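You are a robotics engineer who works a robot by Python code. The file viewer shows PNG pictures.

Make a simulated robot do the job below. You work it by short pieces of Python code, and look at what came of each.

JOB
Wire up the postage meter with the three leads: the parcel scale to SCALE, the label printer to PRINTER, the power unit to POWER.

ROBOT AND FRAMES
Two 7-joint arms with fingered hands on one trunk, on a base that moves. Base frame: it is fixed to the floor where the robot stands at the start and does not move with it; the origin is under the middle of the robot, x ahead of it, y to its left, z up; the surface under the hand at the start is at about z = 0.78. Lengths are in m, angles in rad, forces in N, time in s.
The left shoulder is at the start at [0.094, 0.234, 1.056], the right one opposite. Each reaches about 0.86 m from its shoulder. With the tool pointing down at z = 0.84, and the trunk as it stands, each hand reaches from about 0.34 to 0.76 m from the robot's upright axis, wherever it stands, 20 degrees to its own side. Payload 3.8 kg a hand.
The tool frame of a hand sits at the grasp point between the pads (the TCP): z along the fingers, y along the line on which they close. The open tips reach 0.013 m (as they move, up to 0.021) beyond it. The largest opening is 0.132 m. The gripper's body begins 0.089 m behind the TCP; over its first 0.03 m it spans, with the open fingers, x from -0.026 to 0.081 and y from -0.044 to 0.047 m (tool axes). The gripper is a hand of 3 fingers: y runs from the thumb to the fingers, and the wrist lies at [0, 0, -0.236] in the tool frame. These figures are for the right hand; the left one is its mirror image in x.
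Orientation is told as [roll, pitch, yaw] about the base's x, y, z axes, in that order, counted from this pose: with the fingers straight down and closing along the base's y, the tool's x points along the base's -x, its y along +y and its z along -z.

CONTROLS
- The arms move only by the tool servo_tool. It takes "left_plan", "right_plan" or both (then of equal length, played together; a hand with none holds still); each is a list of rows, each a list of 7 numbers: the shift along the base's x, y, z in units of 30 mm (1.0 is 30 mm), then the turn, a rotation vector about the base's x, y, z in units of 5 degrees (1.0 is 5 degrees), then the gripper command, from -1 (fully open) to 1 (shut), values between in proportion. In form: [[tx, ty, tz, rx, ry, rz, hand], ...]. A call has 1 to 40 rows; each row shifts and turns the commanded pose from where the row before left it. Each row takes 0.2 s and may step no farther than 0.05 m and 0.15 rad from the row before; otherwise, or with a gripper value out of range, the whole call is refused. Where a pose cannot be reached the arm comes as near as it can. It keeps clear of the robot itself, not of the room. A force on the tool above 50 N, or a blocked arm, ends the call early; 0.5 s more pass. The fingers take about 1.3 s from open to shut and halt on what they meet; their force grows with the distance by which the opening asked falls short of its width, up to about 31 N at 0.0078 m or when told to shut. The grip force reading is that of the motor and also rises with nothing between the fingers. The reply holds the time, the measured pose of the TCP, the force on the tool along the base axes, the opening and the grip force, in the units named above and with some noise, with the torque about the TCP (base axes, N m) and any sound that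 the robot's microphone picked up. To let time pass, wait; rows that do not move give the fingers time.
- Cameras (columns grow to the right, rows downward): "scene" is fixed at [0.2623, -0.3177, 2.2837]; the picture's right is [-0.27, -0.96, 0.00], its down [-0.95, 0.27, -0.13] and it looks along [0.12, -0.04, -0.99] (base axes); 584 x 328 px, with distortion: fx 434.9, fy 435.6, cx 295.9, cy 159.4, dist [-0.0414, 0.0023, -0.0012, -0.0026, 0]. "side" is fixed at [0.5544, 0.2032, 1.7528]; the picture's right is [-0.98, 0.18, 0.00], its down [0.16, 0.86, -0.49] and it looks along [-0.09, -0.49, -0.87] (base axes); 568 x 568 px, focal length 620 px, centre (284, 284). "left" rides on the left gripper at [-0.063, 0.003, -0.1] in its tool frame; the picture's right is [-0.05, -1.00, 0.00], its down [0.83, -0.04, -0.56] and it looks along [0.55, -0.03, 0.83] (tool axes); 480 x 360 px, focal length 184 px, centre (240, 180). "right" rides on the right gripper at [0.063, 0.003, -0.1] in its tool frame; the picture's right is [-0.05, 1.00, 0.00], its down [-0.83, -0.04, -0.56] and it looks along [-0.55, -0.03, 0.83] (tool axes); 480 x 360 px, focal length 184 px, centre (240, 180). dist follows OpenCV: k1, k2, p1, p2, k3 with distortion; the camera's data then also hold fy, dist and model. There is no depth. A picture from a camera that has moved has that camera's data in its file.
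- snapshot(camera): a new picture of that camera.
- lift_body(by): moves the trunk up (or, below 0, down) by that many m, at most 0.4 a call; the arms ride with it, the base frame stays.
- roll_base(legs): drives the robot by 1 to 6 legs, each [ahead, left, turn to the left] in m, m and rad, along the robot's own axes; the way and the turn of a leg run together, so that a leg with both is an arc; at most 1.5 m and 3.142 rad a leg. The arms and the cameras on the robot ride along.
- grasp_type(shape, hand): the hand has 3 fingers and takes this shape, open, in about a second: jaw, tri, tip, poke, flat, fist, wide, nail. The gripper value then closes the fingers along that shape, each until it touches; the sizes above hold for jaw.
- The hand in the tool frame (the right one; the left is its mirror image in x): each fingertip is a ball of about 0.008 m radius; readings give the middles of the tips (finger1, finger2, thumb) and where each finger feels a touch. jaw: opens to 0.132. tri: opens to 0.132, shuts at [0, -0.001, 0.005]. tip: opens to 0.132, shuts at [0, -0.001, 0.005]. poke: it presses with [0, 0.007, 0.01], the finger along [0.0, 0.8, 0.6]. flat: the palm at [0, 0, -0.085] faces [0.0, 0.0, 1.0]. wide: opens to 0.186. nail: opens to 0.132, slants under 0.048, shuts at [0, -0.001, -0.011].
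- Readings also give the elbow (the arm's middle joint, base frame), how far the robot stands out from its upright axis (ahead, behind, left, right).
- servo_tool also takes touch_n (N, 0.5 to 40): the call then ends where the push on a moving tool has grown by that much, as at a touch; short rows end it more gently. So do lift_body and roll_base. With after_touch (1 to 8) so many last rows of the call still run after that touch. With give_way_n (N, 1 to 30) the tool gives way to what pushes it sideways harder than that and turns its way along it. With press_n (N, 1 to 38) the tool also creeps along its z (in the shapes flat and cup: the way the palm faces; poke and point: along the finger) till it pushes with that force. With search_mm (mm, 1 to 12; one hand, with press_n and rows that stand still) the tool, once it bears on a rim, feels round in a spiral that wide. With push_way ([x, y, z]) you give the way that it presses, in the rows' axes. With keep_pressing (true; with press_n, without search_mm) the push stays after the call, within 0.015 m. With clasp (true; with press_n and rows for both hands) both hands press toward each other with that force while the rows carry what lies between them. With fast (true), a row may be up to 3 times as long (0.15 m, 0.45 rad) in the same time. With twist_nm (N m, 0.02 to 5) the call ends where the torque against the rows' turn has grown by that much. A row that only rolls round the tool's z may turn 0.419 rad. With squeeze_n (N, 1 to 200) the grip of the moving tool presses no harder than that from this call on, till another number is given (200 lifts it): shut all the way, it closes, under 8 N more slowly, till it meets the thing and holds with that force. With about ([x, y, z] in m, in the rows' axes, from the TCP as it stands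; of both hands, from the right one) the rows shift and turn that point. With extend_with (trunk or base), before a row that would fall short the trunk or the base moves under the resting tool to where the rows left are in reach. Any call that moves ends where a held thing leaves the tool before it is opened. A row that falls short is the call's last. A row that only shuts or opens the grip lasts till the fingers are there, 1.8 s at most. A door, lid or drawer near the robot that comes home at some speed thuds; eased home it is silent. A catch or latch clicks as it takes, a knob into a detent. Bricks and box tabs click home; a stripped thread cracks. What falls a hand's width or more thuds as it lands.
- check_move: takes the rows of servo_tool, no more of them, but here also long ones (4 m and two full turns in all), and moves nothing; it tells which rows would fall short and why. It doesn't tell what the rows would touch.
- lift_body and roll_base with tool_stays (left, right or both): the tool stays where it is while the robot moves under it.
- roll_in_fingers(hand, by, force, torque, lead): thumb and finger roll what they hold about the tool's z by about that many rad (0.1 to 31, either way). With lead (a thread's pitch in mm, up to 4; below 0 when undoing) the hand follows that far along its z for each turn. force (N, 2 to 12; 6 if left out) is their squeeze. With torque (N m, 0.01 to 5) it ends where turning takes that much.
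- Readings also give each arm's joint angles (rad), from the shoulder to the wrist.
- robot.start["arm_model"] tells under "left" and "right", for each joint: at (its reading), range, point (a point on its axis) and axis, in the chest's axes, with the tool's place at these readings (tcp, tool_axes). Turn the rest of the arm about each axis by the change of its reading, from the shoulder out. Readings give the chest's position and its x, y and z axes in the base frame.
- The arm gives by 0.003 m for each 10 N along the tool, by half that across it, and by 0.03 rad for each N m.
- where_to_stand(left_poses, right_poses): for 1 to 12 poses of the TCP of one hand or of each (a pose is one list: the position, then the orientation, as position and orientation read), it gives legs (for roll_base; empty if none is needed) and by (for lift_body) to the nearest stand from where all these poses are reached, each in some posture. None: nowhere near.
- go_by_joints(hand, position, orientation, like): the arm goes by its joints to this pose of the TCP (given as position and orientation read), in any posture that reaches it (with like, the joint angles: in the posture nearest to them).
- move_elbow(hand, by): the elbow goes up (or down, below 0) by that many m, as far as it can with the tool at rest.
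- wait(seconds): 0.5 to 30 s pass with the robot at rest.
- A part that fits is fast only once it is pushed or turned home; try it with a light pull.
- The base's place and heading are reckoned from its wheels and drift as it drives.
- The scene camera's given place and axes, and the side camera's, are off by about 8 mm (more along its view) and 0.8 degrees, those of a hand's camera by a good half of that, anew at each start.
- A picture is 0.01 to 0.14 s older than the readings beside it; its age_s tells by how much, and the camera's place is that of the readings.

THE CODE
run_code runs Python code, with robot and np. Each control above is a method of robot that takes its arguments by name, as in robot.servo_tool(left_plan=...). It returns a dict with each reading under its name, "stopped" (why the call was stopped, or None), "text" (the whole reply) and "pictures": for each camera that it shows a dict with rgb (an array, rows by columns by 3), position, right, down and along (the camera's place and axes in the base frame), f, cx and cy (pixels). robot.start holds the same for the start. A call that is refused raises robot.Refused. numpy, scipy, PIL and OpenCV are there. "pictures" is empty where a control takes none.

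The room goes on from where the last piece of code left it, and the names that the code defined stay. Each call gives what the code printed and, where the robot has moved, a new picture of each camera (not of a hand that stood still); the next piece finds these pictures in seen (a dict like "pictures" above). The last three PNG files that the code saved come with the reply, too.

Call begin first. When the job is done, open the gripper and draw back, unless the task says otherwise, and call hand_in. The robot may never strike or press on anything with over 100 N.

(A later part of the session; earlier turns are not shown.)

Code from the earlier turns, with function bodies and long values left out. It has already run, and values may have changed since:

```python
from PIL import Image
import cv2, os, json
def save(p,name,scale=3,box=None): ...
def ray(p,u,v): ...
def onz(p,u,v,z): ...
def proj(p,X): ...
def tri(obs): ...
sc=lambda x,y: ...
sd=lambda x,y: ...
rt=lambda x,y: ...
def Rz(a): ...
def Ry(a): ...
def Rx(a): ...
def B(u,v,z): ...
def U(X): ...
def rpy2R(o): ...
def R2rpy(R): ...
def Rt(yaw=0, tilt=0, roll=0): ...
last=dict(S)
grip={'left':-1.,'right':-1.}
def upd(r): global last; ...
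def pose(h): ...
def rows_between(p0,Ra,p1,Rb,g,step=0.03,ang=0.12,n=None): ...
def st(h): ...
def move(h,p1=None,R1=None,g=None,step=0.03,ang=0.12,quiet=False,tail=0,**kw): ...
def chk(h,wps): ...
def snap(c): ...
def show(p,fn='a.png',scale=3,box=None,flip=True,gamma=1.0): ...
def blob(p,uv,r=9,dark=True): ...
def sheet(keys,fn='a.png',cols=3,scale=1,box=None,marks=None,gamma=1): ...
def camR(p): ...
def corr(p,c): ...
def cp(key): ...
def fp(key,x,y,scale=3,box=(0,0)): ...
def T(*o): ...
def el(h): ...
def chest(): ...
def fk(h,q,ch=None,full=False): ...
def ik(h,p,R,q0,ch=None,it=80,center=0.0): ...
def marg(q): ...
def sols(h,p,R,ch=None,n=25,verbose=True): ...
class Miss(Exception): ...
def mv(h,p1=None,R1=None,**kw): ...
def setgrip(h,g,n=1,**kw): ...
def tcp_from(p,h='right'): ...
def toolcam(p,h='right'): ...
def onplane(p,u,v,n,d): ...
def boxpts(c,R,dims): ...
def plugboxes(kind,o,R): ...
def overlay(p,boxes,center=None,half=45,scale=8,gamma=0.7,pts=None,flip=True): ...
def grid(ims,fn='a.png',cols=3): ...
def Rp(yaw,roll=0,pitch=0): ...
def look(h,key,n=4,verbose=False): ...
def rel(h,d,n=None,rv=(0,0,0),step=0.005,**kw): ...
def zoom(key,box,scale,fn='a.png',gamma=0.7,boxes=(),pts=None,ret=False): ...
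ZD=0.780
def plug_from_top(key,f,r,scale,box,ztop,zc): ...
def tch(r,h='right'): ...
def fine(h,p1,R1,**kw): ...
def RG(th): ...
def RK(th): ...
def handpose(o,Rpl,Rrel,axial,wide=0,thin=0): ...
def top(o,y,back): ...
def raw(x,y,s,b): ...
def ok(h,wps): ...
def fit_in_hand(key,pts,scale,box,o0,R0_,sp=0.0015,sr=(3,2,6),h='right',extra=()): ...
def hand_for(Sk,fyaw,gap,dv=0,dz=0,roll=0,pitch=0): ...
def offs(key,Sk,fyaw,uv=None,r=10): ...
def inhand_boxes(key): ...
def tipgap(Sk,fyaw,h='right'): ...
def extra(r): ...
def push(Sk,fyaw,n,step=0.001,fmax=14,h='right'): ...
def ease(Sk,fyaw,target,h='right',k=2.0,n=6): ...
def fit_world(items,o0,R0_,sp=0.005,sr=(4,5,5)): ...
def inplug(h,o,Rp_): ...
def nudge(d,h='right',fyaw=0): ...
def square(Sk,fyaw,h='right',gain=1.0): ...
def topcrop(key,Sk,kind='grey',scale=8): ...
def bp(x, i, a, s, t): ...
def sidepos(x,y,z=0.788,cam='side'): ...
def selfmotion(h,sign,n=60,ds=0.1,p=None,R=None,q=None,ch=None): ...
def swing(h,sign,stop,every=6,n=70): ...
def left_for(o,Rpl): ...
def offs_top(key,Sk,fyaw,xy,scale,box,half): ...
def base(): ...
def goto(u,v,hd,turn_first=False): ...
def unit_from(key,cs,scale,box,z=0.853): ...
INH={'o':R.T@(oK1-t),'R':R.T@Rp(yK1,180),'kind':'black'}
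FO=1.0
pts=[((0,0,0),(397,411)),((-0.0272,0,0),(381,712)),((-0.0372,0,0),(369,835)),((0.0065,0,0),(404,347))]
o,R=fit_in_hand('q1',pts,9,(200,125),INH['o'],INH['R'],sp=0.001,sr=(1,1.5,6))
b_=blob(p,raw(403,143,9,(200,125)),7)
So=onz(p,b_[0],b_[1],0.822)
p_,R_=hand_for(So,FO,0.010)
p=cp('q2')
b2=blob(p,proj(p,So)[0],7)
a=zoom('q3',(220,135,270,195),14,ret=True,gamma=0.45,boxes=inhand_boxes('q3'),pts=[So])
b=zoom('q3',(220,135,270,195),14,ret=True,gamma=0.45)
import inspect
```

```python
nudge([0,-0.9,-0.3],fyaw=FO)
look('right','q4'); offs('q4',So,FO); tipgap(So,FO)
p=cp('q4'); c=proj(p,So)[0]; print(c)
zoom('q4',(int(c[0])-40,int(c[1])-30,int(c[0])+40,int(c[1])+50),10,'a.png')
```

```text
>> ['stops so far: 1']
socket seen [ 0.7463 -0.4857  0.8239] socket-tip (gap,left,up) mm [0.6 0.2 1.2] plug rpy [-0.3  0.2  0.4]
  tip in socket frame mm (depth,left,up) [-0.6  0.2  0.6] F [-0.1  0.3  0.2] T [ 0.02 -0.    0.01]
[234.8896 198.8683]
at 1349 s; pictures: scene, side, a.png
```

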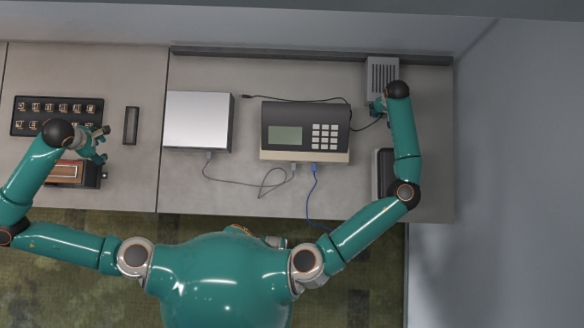

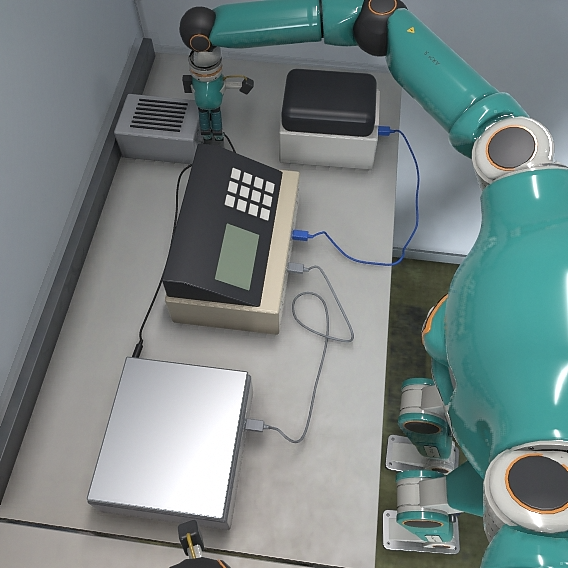

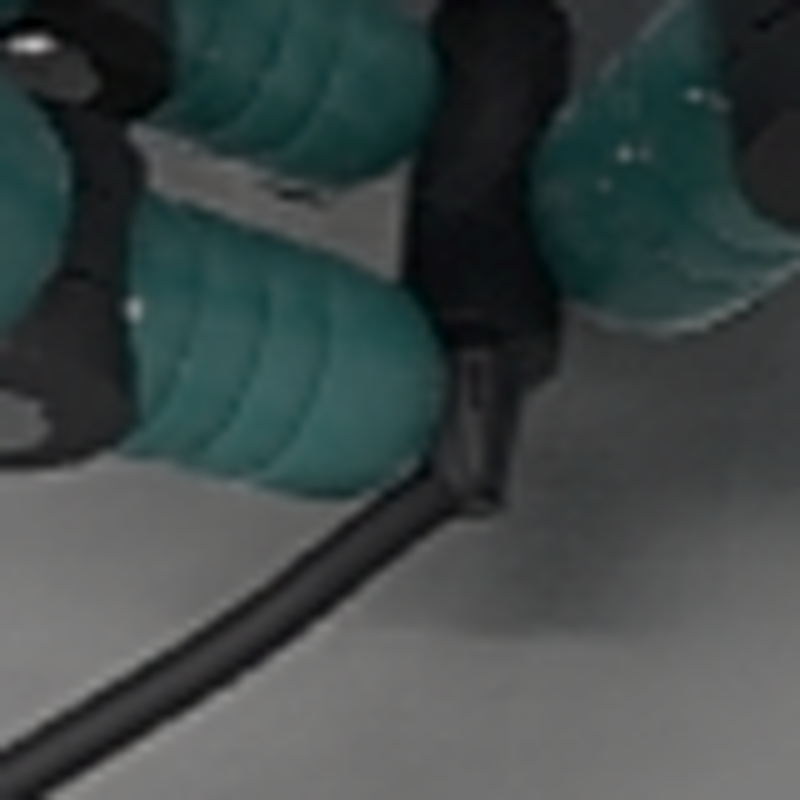

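```python
def sockzoom(key,Sk,fn='a.png',w=25,up=25,dn=35,scale=14,**kw):
    p=cp(key); c=np.array([480,360])-proj(p,Sk)[0]
    box=(int(c[0])-w,int(c[1])-up,int(c[0])+w,int(c[1])+dn); print(box,scale)
    zoom(key,box,scale,fn,**kw); return box
sockzoom('q4',So,gamma=0.6)
```

```text
(220, 136, 270, 196) 14
at 1349 s; pictures: a.png
```

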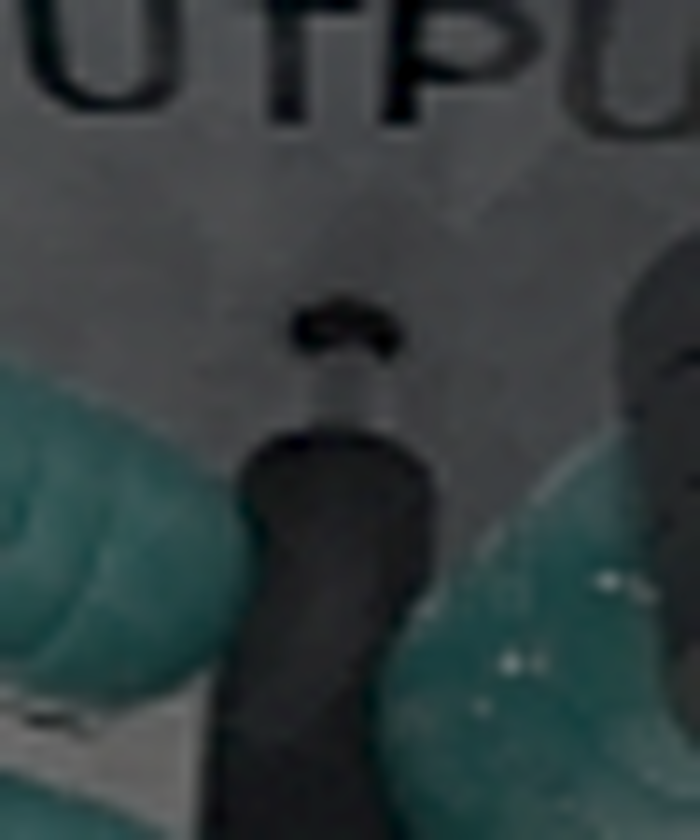

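```python
push(So,FO,6,0.001,fmax=4)
look('right','q5'); sockzoom('q5',So,gamma=0.6); st('right'); print(tch(last,'right') if False else '')
```

```text
tip in socket frame mm (depth,left,up) [0.  0.1 0.4] F [-0.1 -0.   0. ] T [-0.01  0.02  0.01]
  >> ['stops so far: 1']
  tip in socket frame mm (depth,left,up) [-0.4 -1.   0.3] F [-0.5 -0.4  0.5] T [0.   0.   0.01]
  >> ['stops so far: 1', 'stopped in row 3 (right hand): the held thing left the tool; the commanded pose is now the measured one']
  tip in socket frame mm (depth,left,up) [1.7 0.2 0.6] F [-0.1 -0.2 -0.1] T [-0.02 -0.02  0.03]
  >> ['stops so far: 1']
  tip in socket frame mm (depth,left,up) [ 3.6 -1.9 -0.6] F [0.1 0.1 0. ] T [-0.    0.01  0.  ]
  >> ['stops so far: 1']
  tip in socket frame mm (depth,left,up) [ 4.8 -0.6  0.2] F [0.1 0.2 0. ] T [-0.02  0.01 -0.03]
  >> ['stops so far: 1']
  tip in socket frame mm (depth,left,up) [ 4.8 -0.6  0.1] F [-0.   0.3 -0.2] T [-0.    0.01  0.  ]
  >> ['stops so far: 1']
(219, 141, 269, 201) 14
right uvz [ 0.7241 -0.4863  0.831 ] rpy [-0.2 -0.1  7.9] F(uvz) [-0.   0.1  0. ] w 0.0 ff 5.8 stop None
at 1357 s; pictures: scene, right, side, a.png
```

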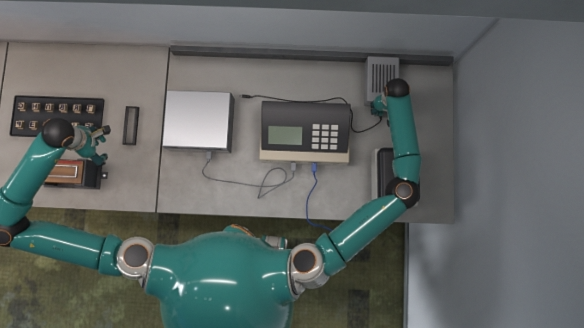

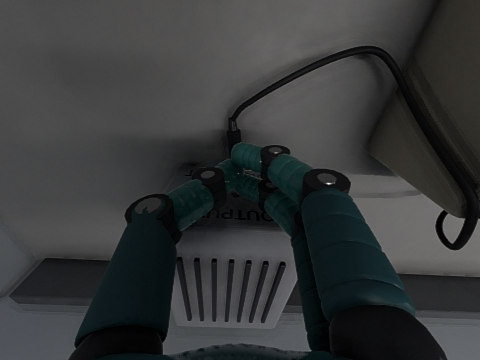

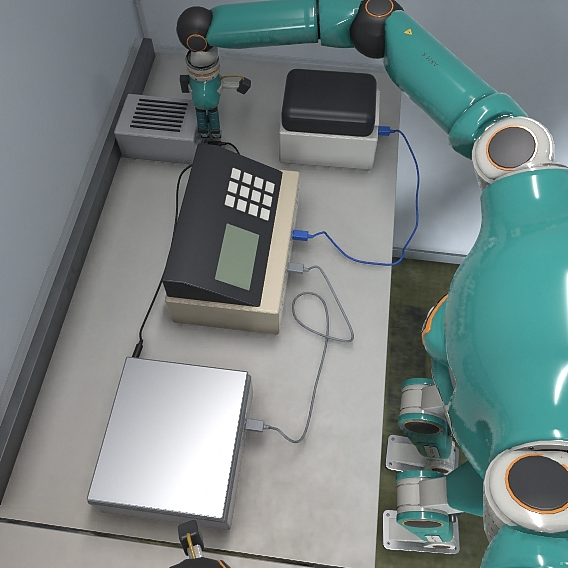

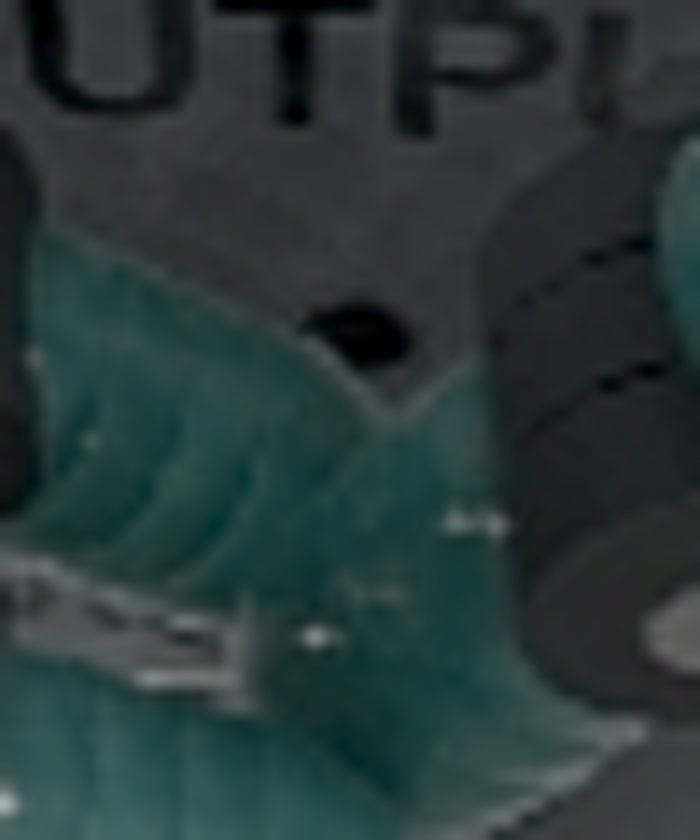

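```python
rel('right',(-0.015,0,0.0),touch_n=4); st('right')
setgrip('right',0.45,4); 
rel('right',(-0.0,0,0.03),touch_n=4); st('right')
look('right','r1'); zoom('r1',(140,80,340,260),5,'a.png',gamma=0.6)
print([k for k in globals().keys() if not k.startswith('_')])
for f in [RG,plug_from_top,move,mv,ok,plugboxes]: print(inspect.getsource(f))
```

```text
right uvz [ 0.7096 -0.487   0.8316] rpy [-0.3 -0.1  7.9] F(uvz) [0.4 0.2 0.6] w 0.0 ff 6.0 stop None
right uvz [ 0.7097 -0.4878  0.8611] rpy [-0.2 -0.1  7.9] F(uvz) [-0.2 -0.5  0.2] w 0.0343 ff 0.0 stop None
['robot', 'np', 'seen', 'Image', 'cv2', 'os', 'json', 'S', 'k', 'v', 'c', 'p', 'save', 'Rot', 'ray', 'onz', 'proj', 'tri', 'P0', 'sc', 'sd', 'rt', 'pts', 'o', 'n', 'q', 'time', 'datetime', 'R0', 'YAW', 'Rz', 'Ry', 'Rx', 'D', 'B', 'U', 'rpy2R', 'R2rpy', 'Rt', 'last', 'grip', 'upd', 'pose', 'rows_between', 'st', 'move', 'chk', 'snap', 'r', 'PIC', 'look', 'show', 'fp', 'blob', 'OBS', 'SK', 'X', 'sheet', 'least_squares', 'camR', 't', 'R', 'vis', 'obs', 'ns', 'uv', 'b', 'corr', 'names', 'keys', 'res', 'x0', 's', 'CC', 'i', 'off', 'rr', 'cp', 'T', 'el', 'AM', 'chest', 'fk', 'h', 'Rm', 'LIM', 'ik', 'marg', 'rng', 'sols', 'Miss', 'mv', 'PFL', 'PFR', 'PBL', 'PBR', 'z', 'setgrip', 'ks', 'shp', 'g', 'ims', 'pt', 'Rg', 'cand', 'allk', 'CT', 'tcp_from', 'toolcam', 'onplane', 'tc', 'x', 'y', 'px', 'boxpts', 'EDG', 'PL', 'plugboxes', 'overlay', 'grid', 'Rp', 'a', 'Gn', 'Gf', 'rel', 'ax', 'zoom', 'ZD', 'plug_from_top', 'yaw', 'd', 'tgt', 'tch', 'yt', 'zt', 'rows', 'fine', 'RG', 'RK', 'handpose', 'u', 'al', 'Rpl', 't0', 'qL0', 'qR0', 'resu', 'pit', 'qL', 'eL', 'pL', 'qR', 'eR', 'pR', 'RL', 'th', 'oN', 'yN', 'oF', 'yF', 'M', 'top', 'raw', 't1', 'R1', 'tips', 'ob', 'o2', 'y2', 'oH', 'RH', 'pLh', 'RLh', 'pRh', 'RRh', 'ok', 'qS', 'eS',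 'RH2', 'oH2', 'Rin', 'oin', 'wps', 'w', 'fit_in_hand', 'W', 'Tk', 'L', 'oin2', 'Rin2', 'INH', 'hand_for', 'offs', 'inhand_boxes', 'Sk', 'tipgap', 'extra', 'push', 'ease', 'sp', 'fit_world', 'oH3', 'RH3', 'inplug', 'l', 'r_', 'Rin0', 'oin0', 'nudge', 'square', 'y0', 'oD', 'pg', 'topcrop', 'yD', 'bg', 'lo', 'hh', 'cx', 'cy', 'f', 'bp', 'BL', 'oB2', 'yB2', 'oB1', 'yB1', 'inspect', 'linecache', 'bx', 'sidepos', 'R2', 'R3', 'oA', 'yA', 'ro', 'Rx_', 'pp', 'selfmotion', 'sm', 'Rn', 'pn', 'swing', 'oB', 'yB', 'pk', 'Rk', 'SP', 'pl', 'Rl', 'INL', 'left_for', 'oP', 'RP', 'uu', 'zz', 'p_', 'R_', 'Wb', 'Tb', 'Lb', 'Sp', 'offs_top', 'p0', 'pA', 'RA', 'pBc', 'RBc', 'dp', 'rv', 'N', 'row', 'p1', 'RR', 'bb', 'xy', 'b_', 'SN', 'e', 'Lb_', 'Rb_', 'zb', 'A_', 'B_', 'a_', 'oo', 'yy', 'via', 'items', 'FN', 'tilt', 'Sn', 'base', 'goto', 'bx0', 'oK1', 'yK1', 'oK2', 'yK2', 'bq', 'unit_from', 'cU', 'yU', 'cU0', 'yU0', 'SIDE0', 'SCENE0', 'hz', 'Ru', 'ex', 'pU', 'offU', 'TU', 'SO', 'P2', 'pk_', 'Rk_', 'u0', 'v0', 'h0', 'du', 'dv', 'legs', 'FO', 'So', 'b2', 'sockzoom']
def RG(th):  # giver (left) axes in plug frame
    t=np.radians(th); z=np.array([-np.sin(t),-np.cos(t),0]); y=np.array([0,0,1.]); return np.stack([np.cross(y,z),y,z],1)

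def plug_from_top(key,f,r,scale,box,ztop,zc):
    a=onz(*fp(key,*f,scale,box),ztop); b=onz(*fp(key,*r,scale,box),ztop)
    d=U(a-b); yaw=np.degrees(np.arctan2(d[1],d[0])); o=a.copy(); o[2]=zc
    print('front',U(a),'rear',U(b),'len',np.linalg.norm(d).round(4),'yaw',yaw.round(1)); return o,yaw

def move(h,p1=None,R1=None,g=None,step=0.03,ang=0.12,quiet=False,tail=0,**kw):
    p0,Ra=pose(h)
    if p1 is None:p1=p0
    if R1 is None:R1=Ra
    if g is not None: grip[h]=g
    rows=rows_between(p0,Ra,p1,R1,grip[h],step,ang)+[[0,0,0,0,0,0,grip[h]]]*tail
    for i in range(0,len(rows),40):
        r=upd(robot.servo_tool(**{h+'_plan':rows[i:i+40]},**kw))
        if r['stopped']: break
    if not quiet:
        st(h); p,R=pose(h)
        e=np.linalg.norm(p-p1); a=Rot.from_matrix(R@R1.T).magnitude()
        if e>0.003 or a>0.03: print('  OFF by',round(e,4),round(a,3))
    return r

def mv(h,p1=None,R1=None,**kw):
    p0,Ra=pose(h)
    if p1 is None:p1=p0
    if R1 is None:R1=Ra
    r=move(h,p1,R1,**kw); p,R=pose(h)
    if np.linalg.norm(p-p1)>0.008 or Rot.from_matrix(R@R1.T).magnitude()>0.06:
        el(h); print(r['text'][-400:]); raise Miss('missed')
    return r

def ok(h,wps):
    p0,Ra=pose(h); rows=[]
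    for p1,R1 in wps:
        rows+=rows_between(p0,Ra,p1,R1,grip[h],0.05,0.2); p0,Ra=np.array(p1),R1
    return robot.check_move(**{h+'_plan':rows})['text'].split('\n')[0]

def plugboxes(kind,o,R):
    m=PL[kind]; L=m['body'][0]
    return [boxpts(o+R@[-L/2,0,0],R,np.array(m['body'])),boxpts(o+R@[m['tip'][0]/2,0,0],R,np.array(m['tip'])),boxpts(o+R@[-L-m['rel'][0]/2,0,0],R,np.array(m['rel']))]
at 1363 s; pictures: scene, right, side, a.png
```

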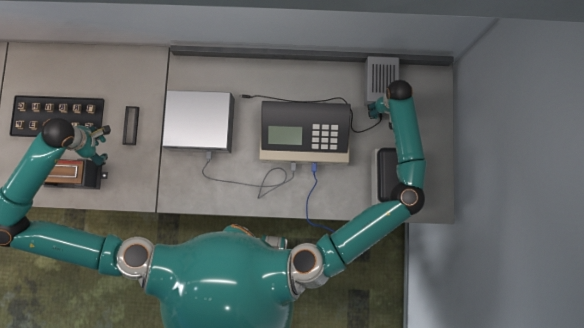

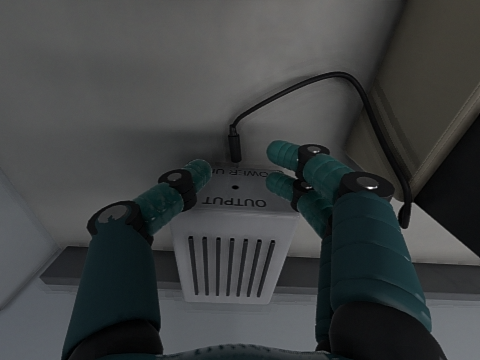

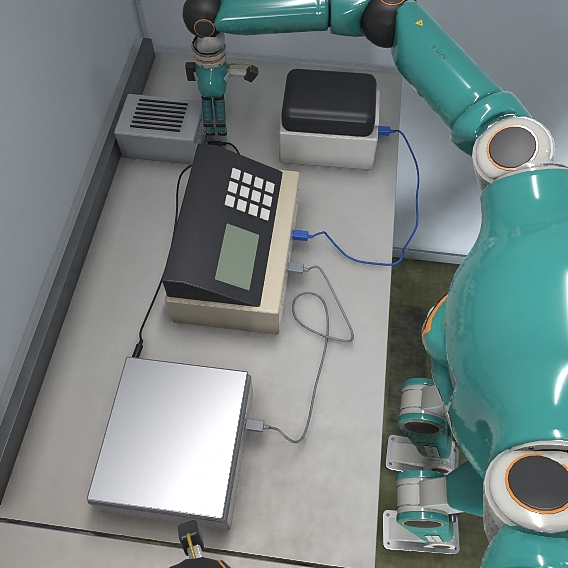

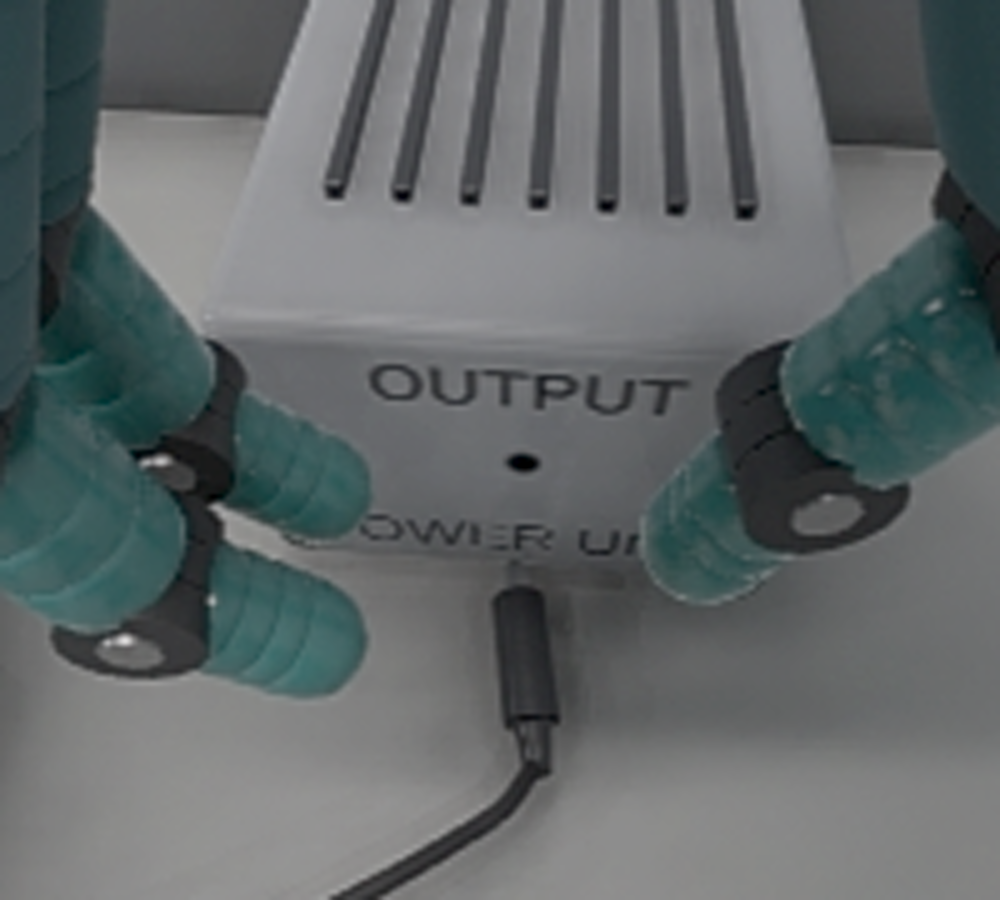

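```python
o,yw=plug_from_top('r1',(517,590),(532,720),5,(140,80,340,260),ZD+0.0085,ZD+0.0055); print(U(o),yw)
rel('right',(-0.015,0,0.02),touch_n=4); st('right')
r=upd(robot.grasp_type(shape='nail',hand='right')); grip['right']=-1; print(r['text'][-900:])
ims=[]
for g in [0.2,0.5,0.68,0.8,0.9,1.0]:
    r=setgrip('right',g,3,squeeze_n=5); print(g,r['right_opening'] if 'right_opening' in r else [k for k in r.keys()],r['right_fingertips'])
    ims.append(snap('right')['rgb'][::-1,::-1][80:280,120:360])
a=np.vstack([np.hstack(ims[:3]),np.hstack(ims[3:])]); a=(255*(a/255.)**0.6).astype(np.uint8)
Image.fromarray(cv2.resize(a,None,fx=2,fy=2,interpolation=cv2.INTER_CUBIC)).save('b.png')
```

```text
front [ 0.7381 -0.4867  0.7885] rear [ 0.7098 -0.4918  0.7885] len 0.0288 yaw 10.3
[ 0.7381 -0.4867  0.7855] 10.300929312101957
right uvz [ 0.6943 -0.4869  0.881 ] rpy [-0.3 -0.1  7.9] F(uvz) [ 0.6 -0.1  0.4] w 0.0343 ff 0.0 stop None
[-0.0119, 0.023, 0.0051], [0.0118, 0.0233, 0.0064], [0.0, -0.0251, 0.0034]]
left_joint angles: [1.768, 1.864, -0.833, 1.979, -1.134, 1.862, -2.028]
left_elbow: [0.4283, 0.4096, 1.1785]
right_position: [0.51, -0.6778, 0.881]
right_orientation: [-0.004, -0.001, -0.177]
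right_ft_force: [0.5, -0.2, -0.4]
right_wrist_torque: [0.02, 0.02, -0.03]
right_gripper_width: 0.126
right_finger_force: 0.1
right_shape: nail
right_fingertips: [[0.0115, 0.0712, 0.006], [-0.0118, 0.0717, 0.0061], [0.0001, -0.0734, 0.0051]]
right_joint angles: [1.684, 1.491, -1.182, 1.278, 1.693, -1.56, -1.504]
right_elbow: [0.2167, -0.6161, 1.1176]
trunk travel left (down, up): [-0.379, 0.103]
robot x, y, heading: [0.1197, -0.0561, -0.304]
stands out: [0.604, 0.28, 0.609, 0.571]
chest position: [0.1562, -0.0674, 1.0775]
chest axes: [[0.8544, -0.2696, -0.4442], [0.3009, 0.9537, 0.0], [0.4236, -0.1336, 0.896]]
stops so far: 1
0.2 ['stopped', 'text', 'clock', 'left_position', 'left_orientation', 'left_ft_force', 'left_mean force', 'left_wrist_torque', 'left_gripper_width', 'left_finger_force', 'left_shape', 'left_fingertips', 'left_joint angles', 'left_elbow', 'right_position', 'right_orientation', 'right_ft_force', 'right_mean force', 'right_wrist_torque', 'right_gripper_width', 'right_finger_force', 'right_shape', 'right_fingertips', 'right_joint angles', 'right_elbow', "right joints allow a turn about the tool's z of", 'trunk travel left (down, up)', 'robot x, y, heading', 'stands out', 'chest position', 'chest axes', 'stops so far', 'pictures'] [[0.0123, 0.0334, -0.0078], [-0.0114, 0.0347, -0.0078], [0.0001, -0.0362, -0.0075]]
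0.5 ['stopped', 'text', 'clock', 'left_position', 'left_orientation', 'left_ft_force', 'left_mean force', 'left_wrist_torque', 'left_gripper_width', 'left_finger_force', 'left_shape', 'left_fingertips', 'left_joint angles', 'left_elbow', 'right_position', 'right_orientation', 'right_ft_force', 'right_mean force', 'right_wrist_torque', 'right_gripper_width', 'right_finger_force', 'right_shape', 'right_fingertips', 'right_joint angles', 'right_elbow', "right joints allow a turn about the tool's z of", 'trunk travel left (down, up)', 'robot x, y, heading', 'stands out', 'chest position', 'chest axes', 'stops so far', 'pictures'] [[0.0121, 0.0245, -0.0112], [-0.0115, 0.0238, -0.0094], [0.0, -0.0268, -0.0118]]
0.68 ['stopped', 'text', 'clock', 'left_position', 'left_orientation', 'left_ft_force', 'left_mean force', 'left_wrist_torque', 'left_gripper_width', 'left_finger_force', 'left_shape', 'left_fingertips', 'left_joint angles', 'left_elbow', 'right_position', 'right_orientation', 'right_ft_force', 'right_mean force', 'right_wrist_torque', 'right_gripper_width', 'right_finger_force', 'right_shape', 'right_fingertips', 'right_joint angles', 'right_elbow', "right joints allow a turn about the tool's z of", 'trunk travel left (down, up)', 'robot x, y, heading', 'stands out', 'chest position', 'chest axes', 'stops so far', 'pictures'] [[0.0119, 0.0188, -0.0104], [-0.0127, 0.0176, -0.0106], [0.0004, -0.0195, -0.0121]]
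0.8 ['stopped', 'text', 'clock', 'left_position', 'left_orientation', 'left_ft_force', 'left_mean force', 'left_wrist_torque', 'left_gripper_width', 'left_finger_force', 'left_shape', 'left_fingertips', 'left_joint angles', 'left_elbow', 'right_position', 'right_orientation', 'right_ft_force', 'right_mean force', 'right_wrist_torque', 'right_gripper_width', 'right_finger_force', 'right_shape', 'right_fingertips', 'right_joint angles', 'right_elbow', "right joints allow a turn about the tool's z of", 'trunk travel left (down, up)', 'robot x, y, heading', 'stands out', 'chest position', 'chest axes', 'stops so far', 'pictures'] [[0.012, 0.0138, -0.0113], [-0.0128, 0.0137, -0.0119], [0.0, -0.0161, -0.0121]]
0.9 ['stopped', 'text', 'clock', 'left_position', 'left_orientation', 'left_ft_force', 'left_mean force', 'left_wrist_torque', 'left_gripper_width', 'left_finger_force', 'left_shape', 'left_fingertips', 'left_joint angles', 'left_elbow', 'right_position', 'right_orientation', 'right_ft_force', 'right_mean force', 'right_wrist_torque', 'right_gripper_width', 'right_finger_force', 'right_shape', 'right_fingertips', 'right_joint angles', 'right_elbow', "right joints allow a turn about the tool's z of", 'trunk travel left (down, up)', 'robot x, y, heading', 'stands out', 'chest position', 'chest axes', 'stops so far', 'pictures'] [[0.0123, 0.0117, -0.0118], [-0.0119, 0.0109, -0.0109], [0.0002, -0.0116, -0.013]]
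1.0 ['stopped', 'text', 'clock', 'left_position', 'left_orientation', 'left_ft_force', 'left_mean force', 'left_wrist_torque', 'left_gripper_width', 'left_finger_force', 'left_shape', 'left_fingertips', 'left_joint angles', 'left_elbow', 'right_position', 'right_orientation', 'right_ft_force', 'right_mean force', 'right_wrist_torque', 'right_gripper_width', 'right_finger_force', 'right_shape', 'right_fingertips', 'right_joint angles', 'right_elbow', "right joints allow a turn about the tool's z of", 'trunk travel left (down, up)', 'robot x, y, heading', 'stands out', 'chest position', 'chest axes', 'stops so far', 'pictures'] [[0.0122, 0.0045, -0.0122], [-0.0111, 0.0038, -0.0124], [-0.0005, -0.0062, -0.0135]]
at 1375 s; pictures: scene, right, side, b.png
```

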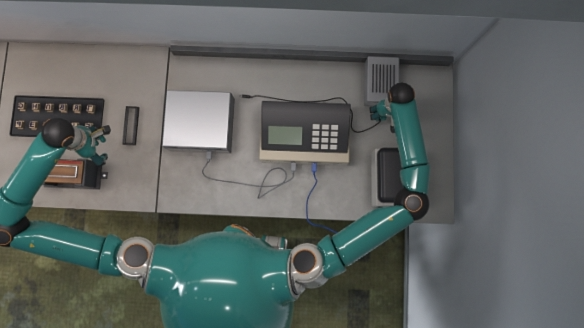

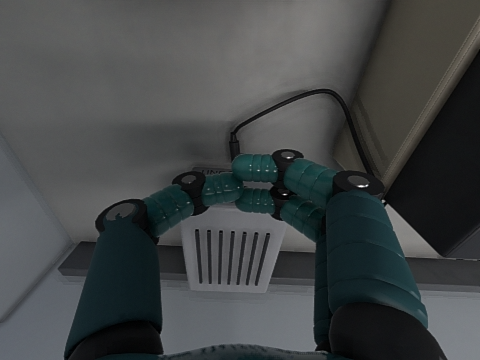

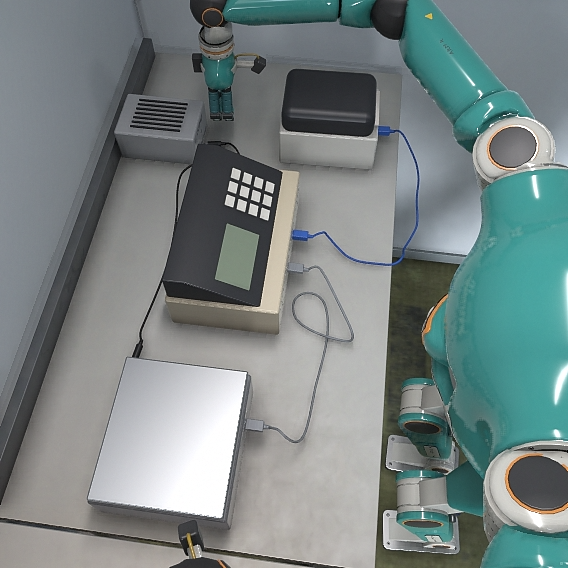

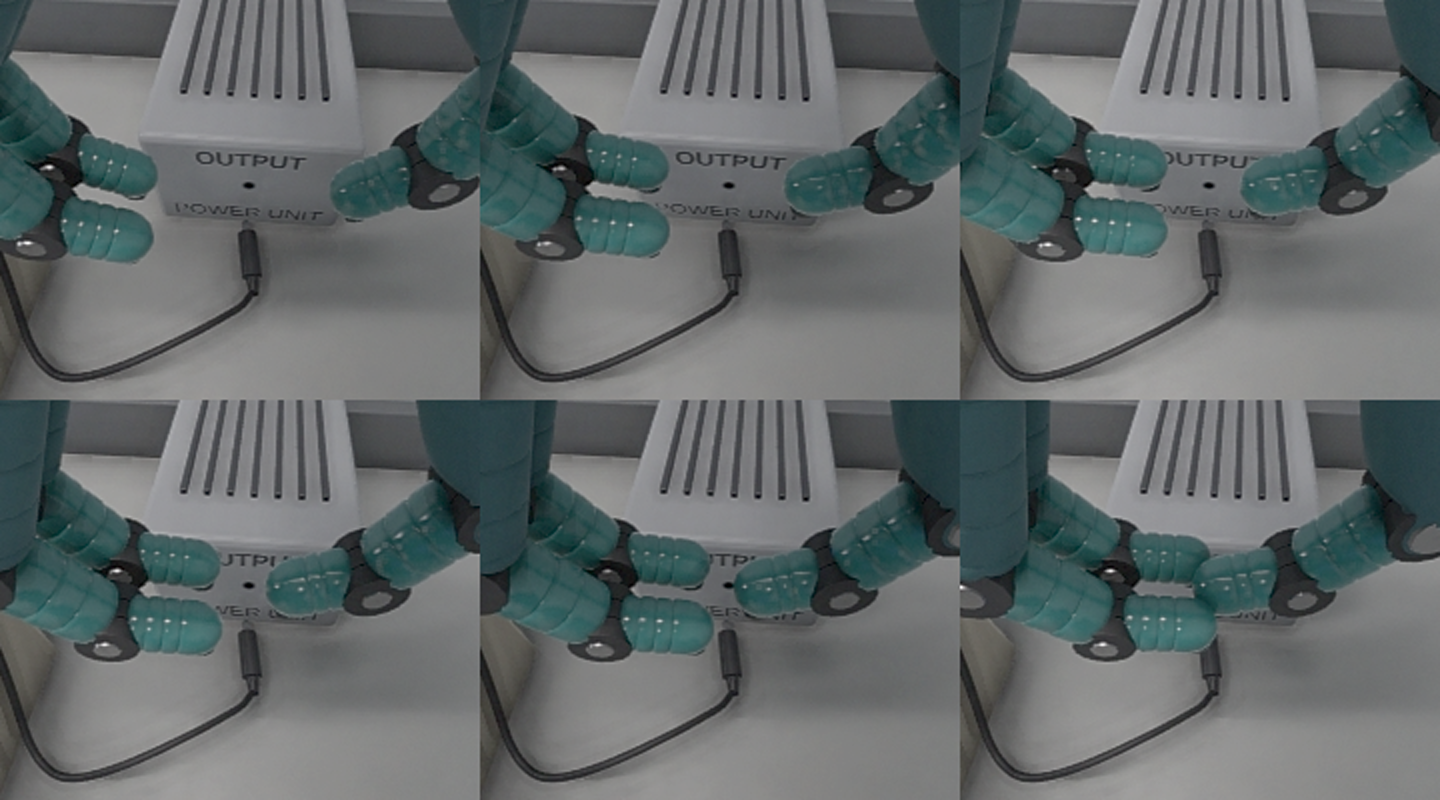

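```python
setgrip('right',0.62,4,squeeze_n=5)
Rpl=Rp(9,180); R=Rpl@RK(0); tgt=o+Rpl@np.array([-0.023,0,0]); tgt[2]=0.825
mv('right',np.r_[tgt[:2],0.88],R); r=move('right',tgt,R,step=0.01,touch_n=3); 
look('right','r2'); zoom('r2',(200,120,290,230),10,'a.png',gamma=0.6); el('right')
```

```text
right uvz [ 0.7164 -0.4916  0.881 ] rpy [0.  0.  9.1] F(uvz) [ 0.4 -0.4  0. ] w 0.0233 ff 0.1 stop None
right uvz [ 0.7141 -0.4888  0.8232] rpy [0.  0.1 9.1] F(uvz) [0.4 1.  0.1] w 0.0233 ff 0.2 stop None
right elbow [ 0.4181 -0.5091  1.0912] [1.649, 1.398, -1.248, 1.157, 1.689, -1.456, -1.573]
at 1383 s; pictures: scene, right, side, a.png
```

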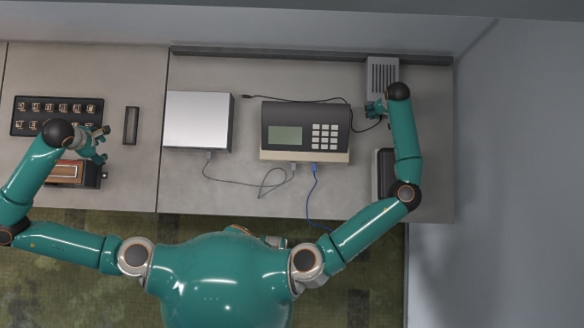

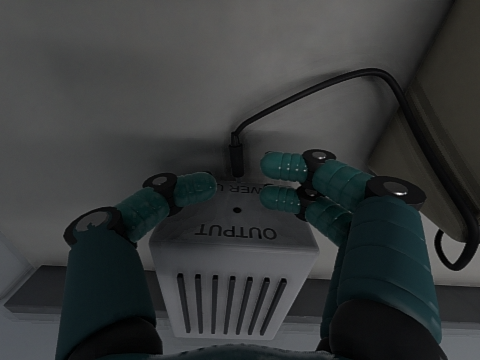

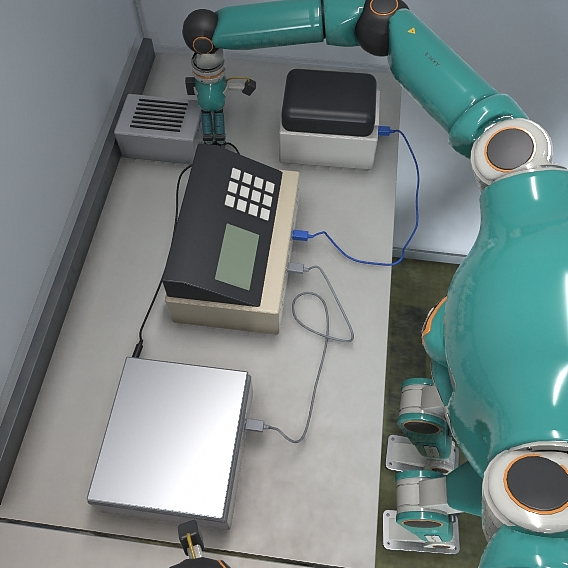

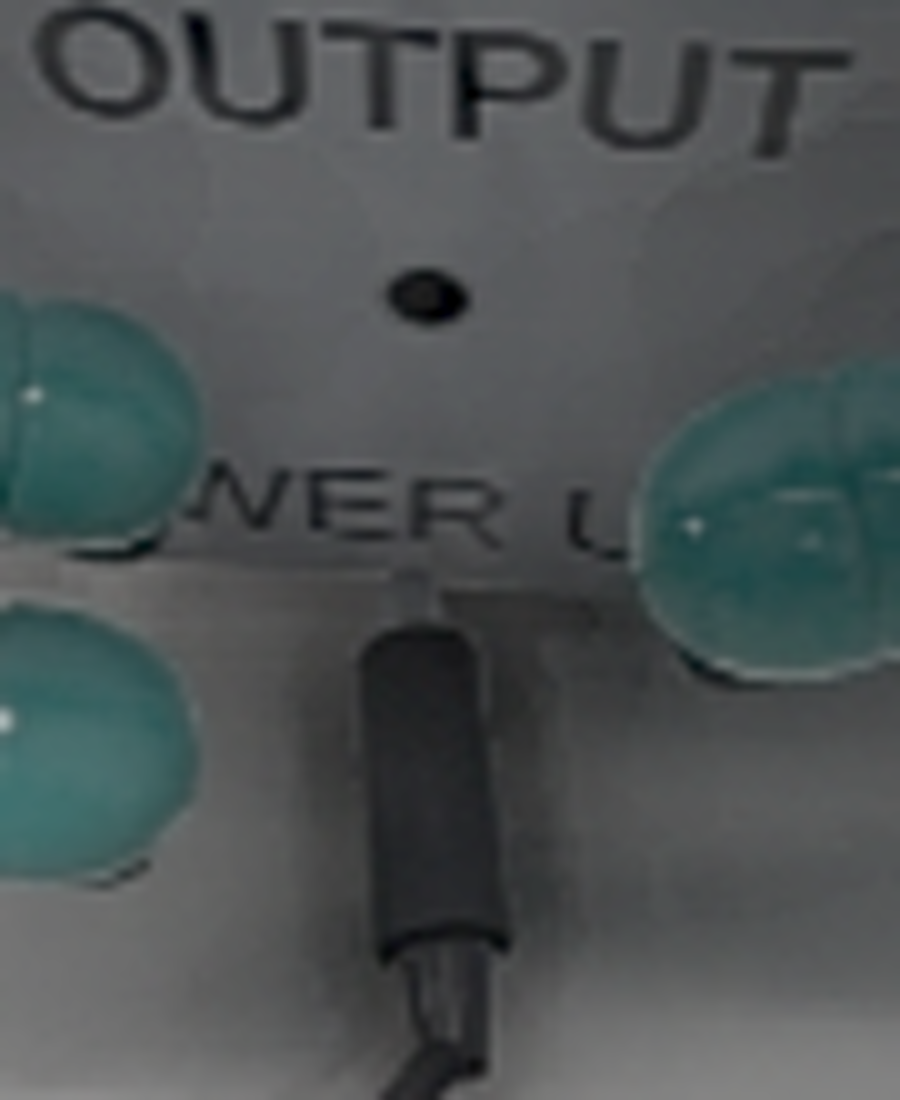

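```python
bx=(200,120,290,230)
o,yw=plug_from_top('r2',(419.5,665),(445,955),10,bx,ZD+0.0055,ZD+0.0055); print(U(o),yw)
offs('r2',So,FO,raw(428,296,10,bx))
Rpl=Rp(yw,180); R=Rp(9,180)@RK(0); tgt=o+Rpl@np.array([-0.021,0,0])+R@np.array([0,0.0008,0]); tgt[2]=0.80
print(U(tgt))
r=move('right',tgt,R,step=0.005,touch_n=2.5); print(tch(r,'right'))
look('right','r3'); zoom('r3',(200,120,290,230),10,'a.png',gamma=0.6); print(inplug('right',o,Rpl))
```

```text
front [ 0.7366 -0.4861  0.7855] rear [ 0.7095 -0.4909  0.7855] len 0.0275 yaw 10.2
[ 0.7366 -0.4861  0.7855] 10.170767388760481
socket seen [ 0.7463 -0.4855  0.8226] socket-tip (gap,left,up) mm [5.4 2.1 6.8] plug rpy [-0.1  0.3  1.5]
[ 0.7158 -0.489   0.8   ]
right uvz [ 0.7143 -0.4905  0.7978] rpy [0.  0.  9.1] F(uvz) [ 0.4 -0.1  0.3] w 0.0233 ff 0.1 stop None
  OFF by 0.003 0.001
tips [[0.0124, 0.0212, -0.0104], [-0.0122, 0.0197, -0.0104], [0.0, -0.0217, -0.0117]] touch None w 0.0233 ff 0.1
None
[array([-33.7, -21.5, -23.6]), array([ -9.2, -19.5, -23.6]), array([-22.2,  21.7, -24.8])]
at 1386 s; pictures: scene, right, side, a.png
```

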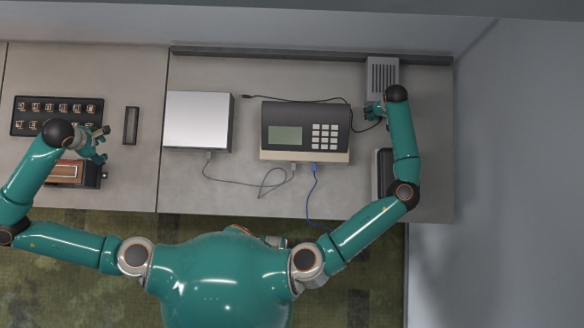

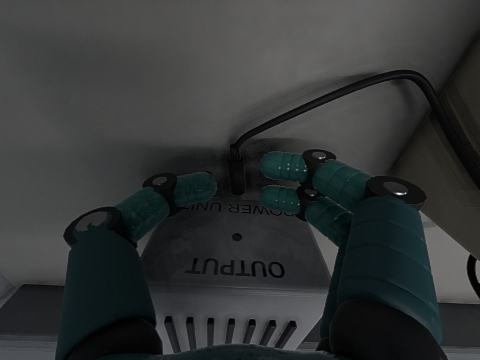

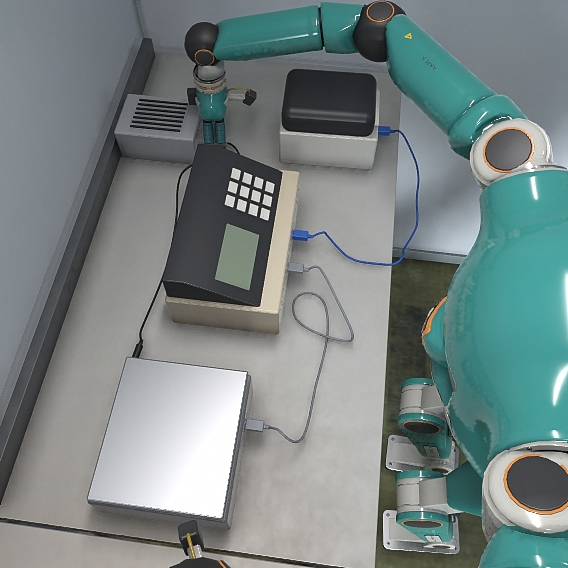

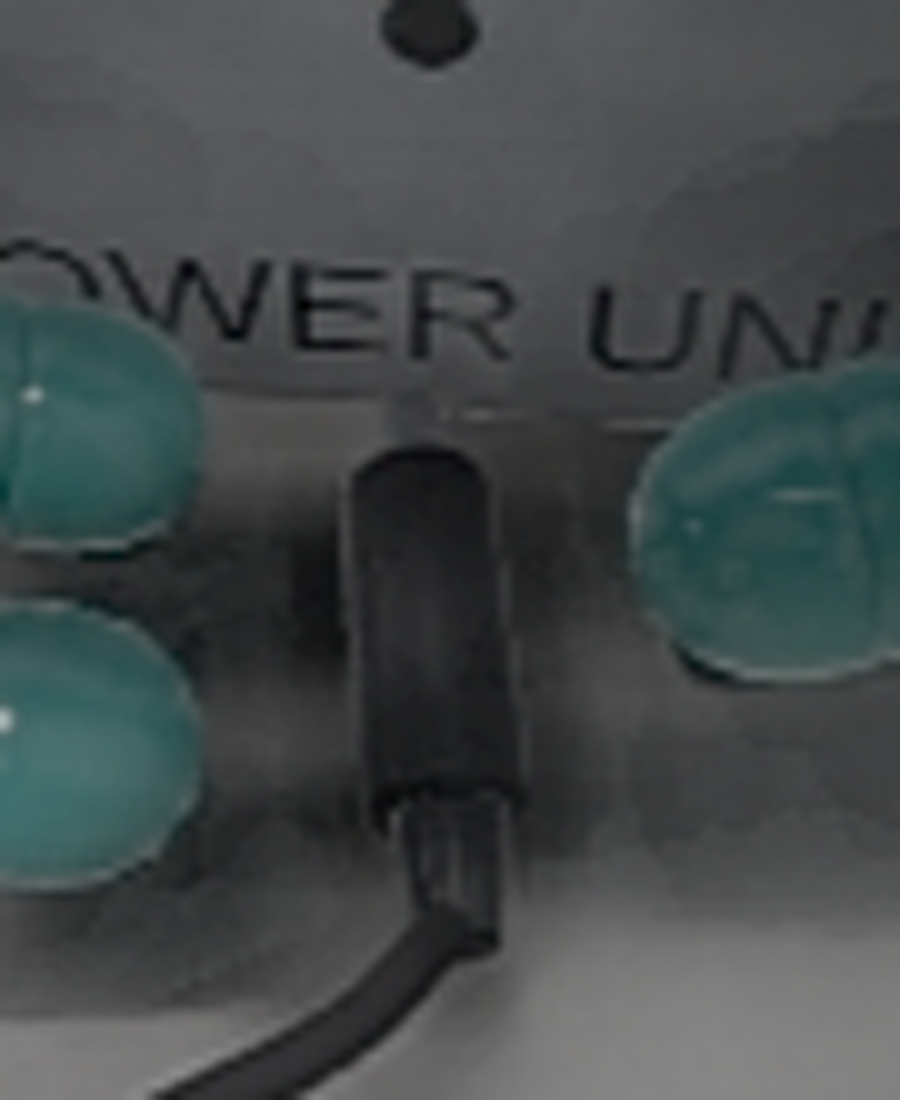

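```python
nudge([1.5,0,0],fyaw=9)
r=rel('right',(0,0,-0.02),step=0.002,touch_n=2.5); st('right'); tch(r,'right'); print(r['stopped'])
look('right','r4'); zoom('r4',(200,120,290,230),10,'a.png',gamma=0.6); print(inplug('right',o,Rpl)); st('right')
```

```text
>> ['stops so far: 1']
right uvz [ 0.717  -0.4894  0.7795] rpy [-0.1  0.   9.1] F(uvz) [-0.2  0.3  0.5] w 0.0233 ff 0.1 stop None
tips [[0.0124, 0.0212, -0.0104], [-0.0122, 0.0197, -0.0104], [0.0, -0.0217, -0.0117]] touch None w 0.0233 ff 0.1
None
[array([-31.9, -22.1,  -4.6]), array([ -7.3, -20.1,  -4.6]), array([-20.3,  21.1,  -5.9])]
right uvz [ 0.7169 -0.489   0.7797] rpy [-0. -0.  9.] F(uvz) [-0.1  0.1  0.2] w 0.0233 ff 0.3 stop None
at 1392 s; pictures: scene, right, side, a.png
```

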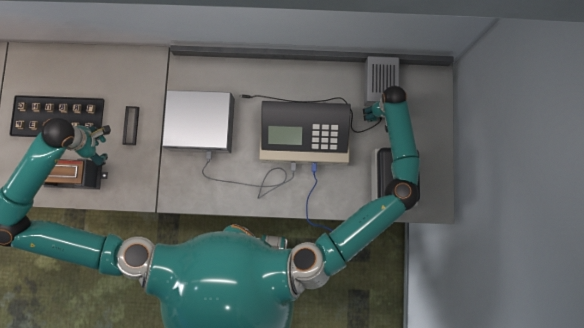

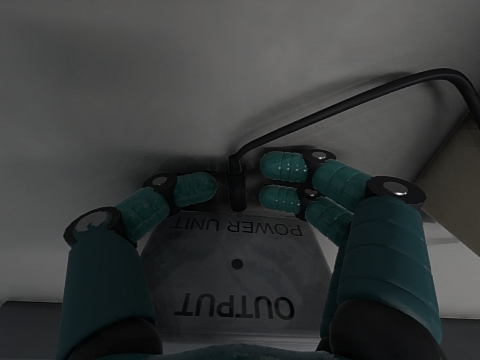

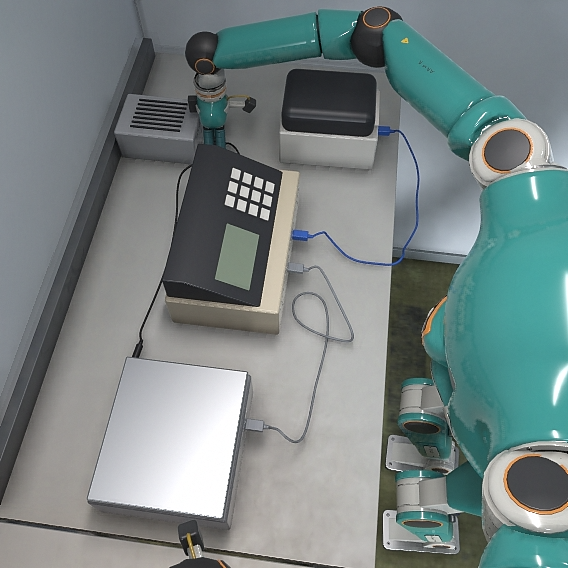

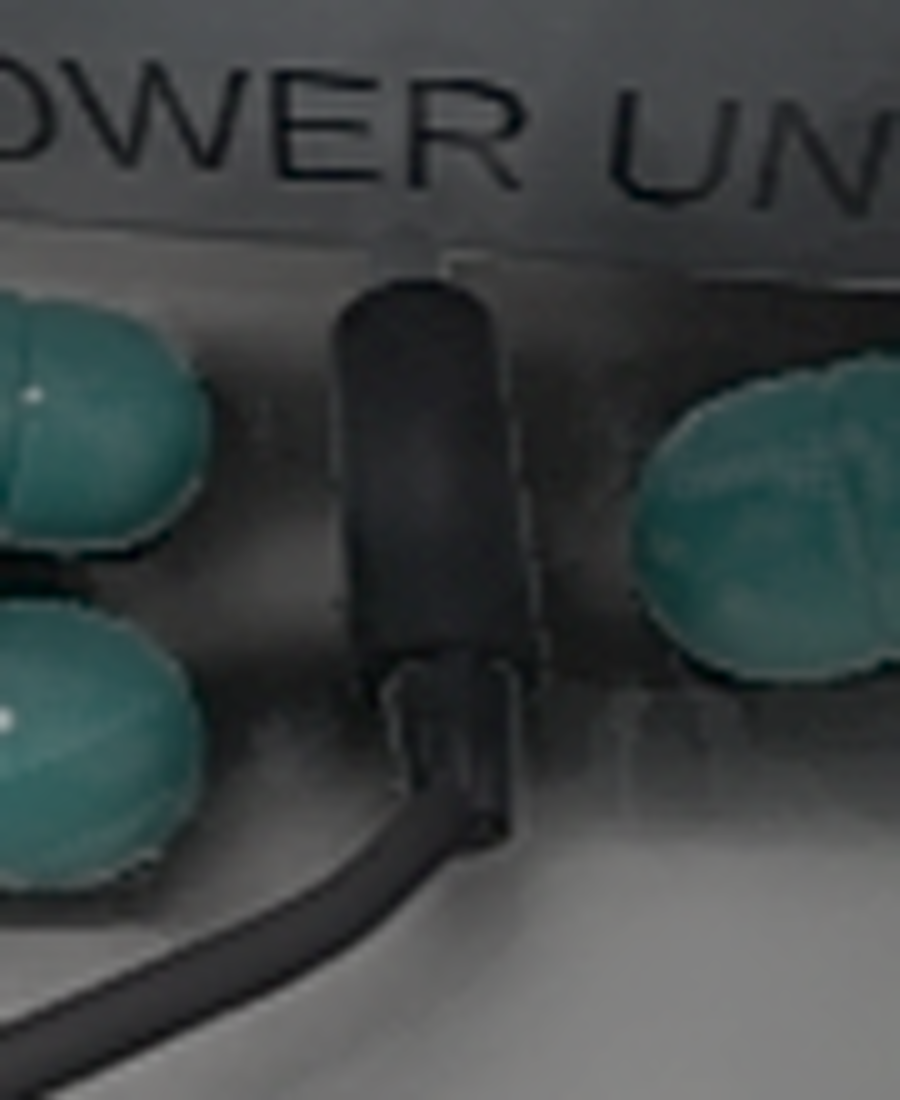

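```python
g=grip['right']
r=upd(robot.servo_tool(right_plan=[[0,0,0,0,0,0,g]]*5,press_n=3)); st('right'); tch(r,'right')
grip['right']=1.0
r=upd(robot.servo_tool(right_plan=[[0,0,0,0,0,0,1.0]]*6,press_n=3,squeeze_n=5)); st('right'); tch(r,'right'); extra(r)
look('right','r5'); zoom('r5',(200,120,290,230),10,'a.png',gamma=0.6); print(inplug('right',o,Rpl)); st('right')
```

```text
right uvz [ 0.717  -0.4903  0.7766] rpy [ 0.  -0.1  9.1] F(uvz) [-0.3  0.1  4.1] w 0.0255 ff 0.1 stop None
tips [[0.0124, 0.0212, -0.0104], [-0.0116, 0.0196, -0.0118], [0.0, -0.0217, -0.0117]] touch [[0.0114, 0.0168, -0.0032], [-0.0107, 0.0174, -0.0029], [0.0005, -0.022, -0.0026]] w 0.0255 ff 0.1
right uvz [ 0.7172 -0.49    0.7767] rpy [0.  0.  9.1] F(uvz) [-0.4  0.2  2.5] w 0.0063 ff 5.1 stop None
tips [[0.0116, 0.0084, -0.0108], [-0.0118, 0.0099, -0.0106], [-0.0001, -0.0136, -0.012]] touch [[0.0117, 0.0053, -0.0065], [-0.0117, 0.0051, -0.0093], [-0.0003, -0.007, -0.0108]] w 0.0063 ff 5.1
  >> ['stops so far: 1']
[array([-31.8,  -9.4,  -1.9]), array([ -8.4, -10.4,  -1.7]), array([-20.6,  12.9,  -3.1])]
right uvz [ 0.7163 -0.4889  0.7766] rpy [-0.   0.1  9. ] F(uvz) [ 0.2 -0.1  2.5] w 0.0062 ff 5.7 stop None
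at 1397 s; pictures: scene, right, side, a.png
```

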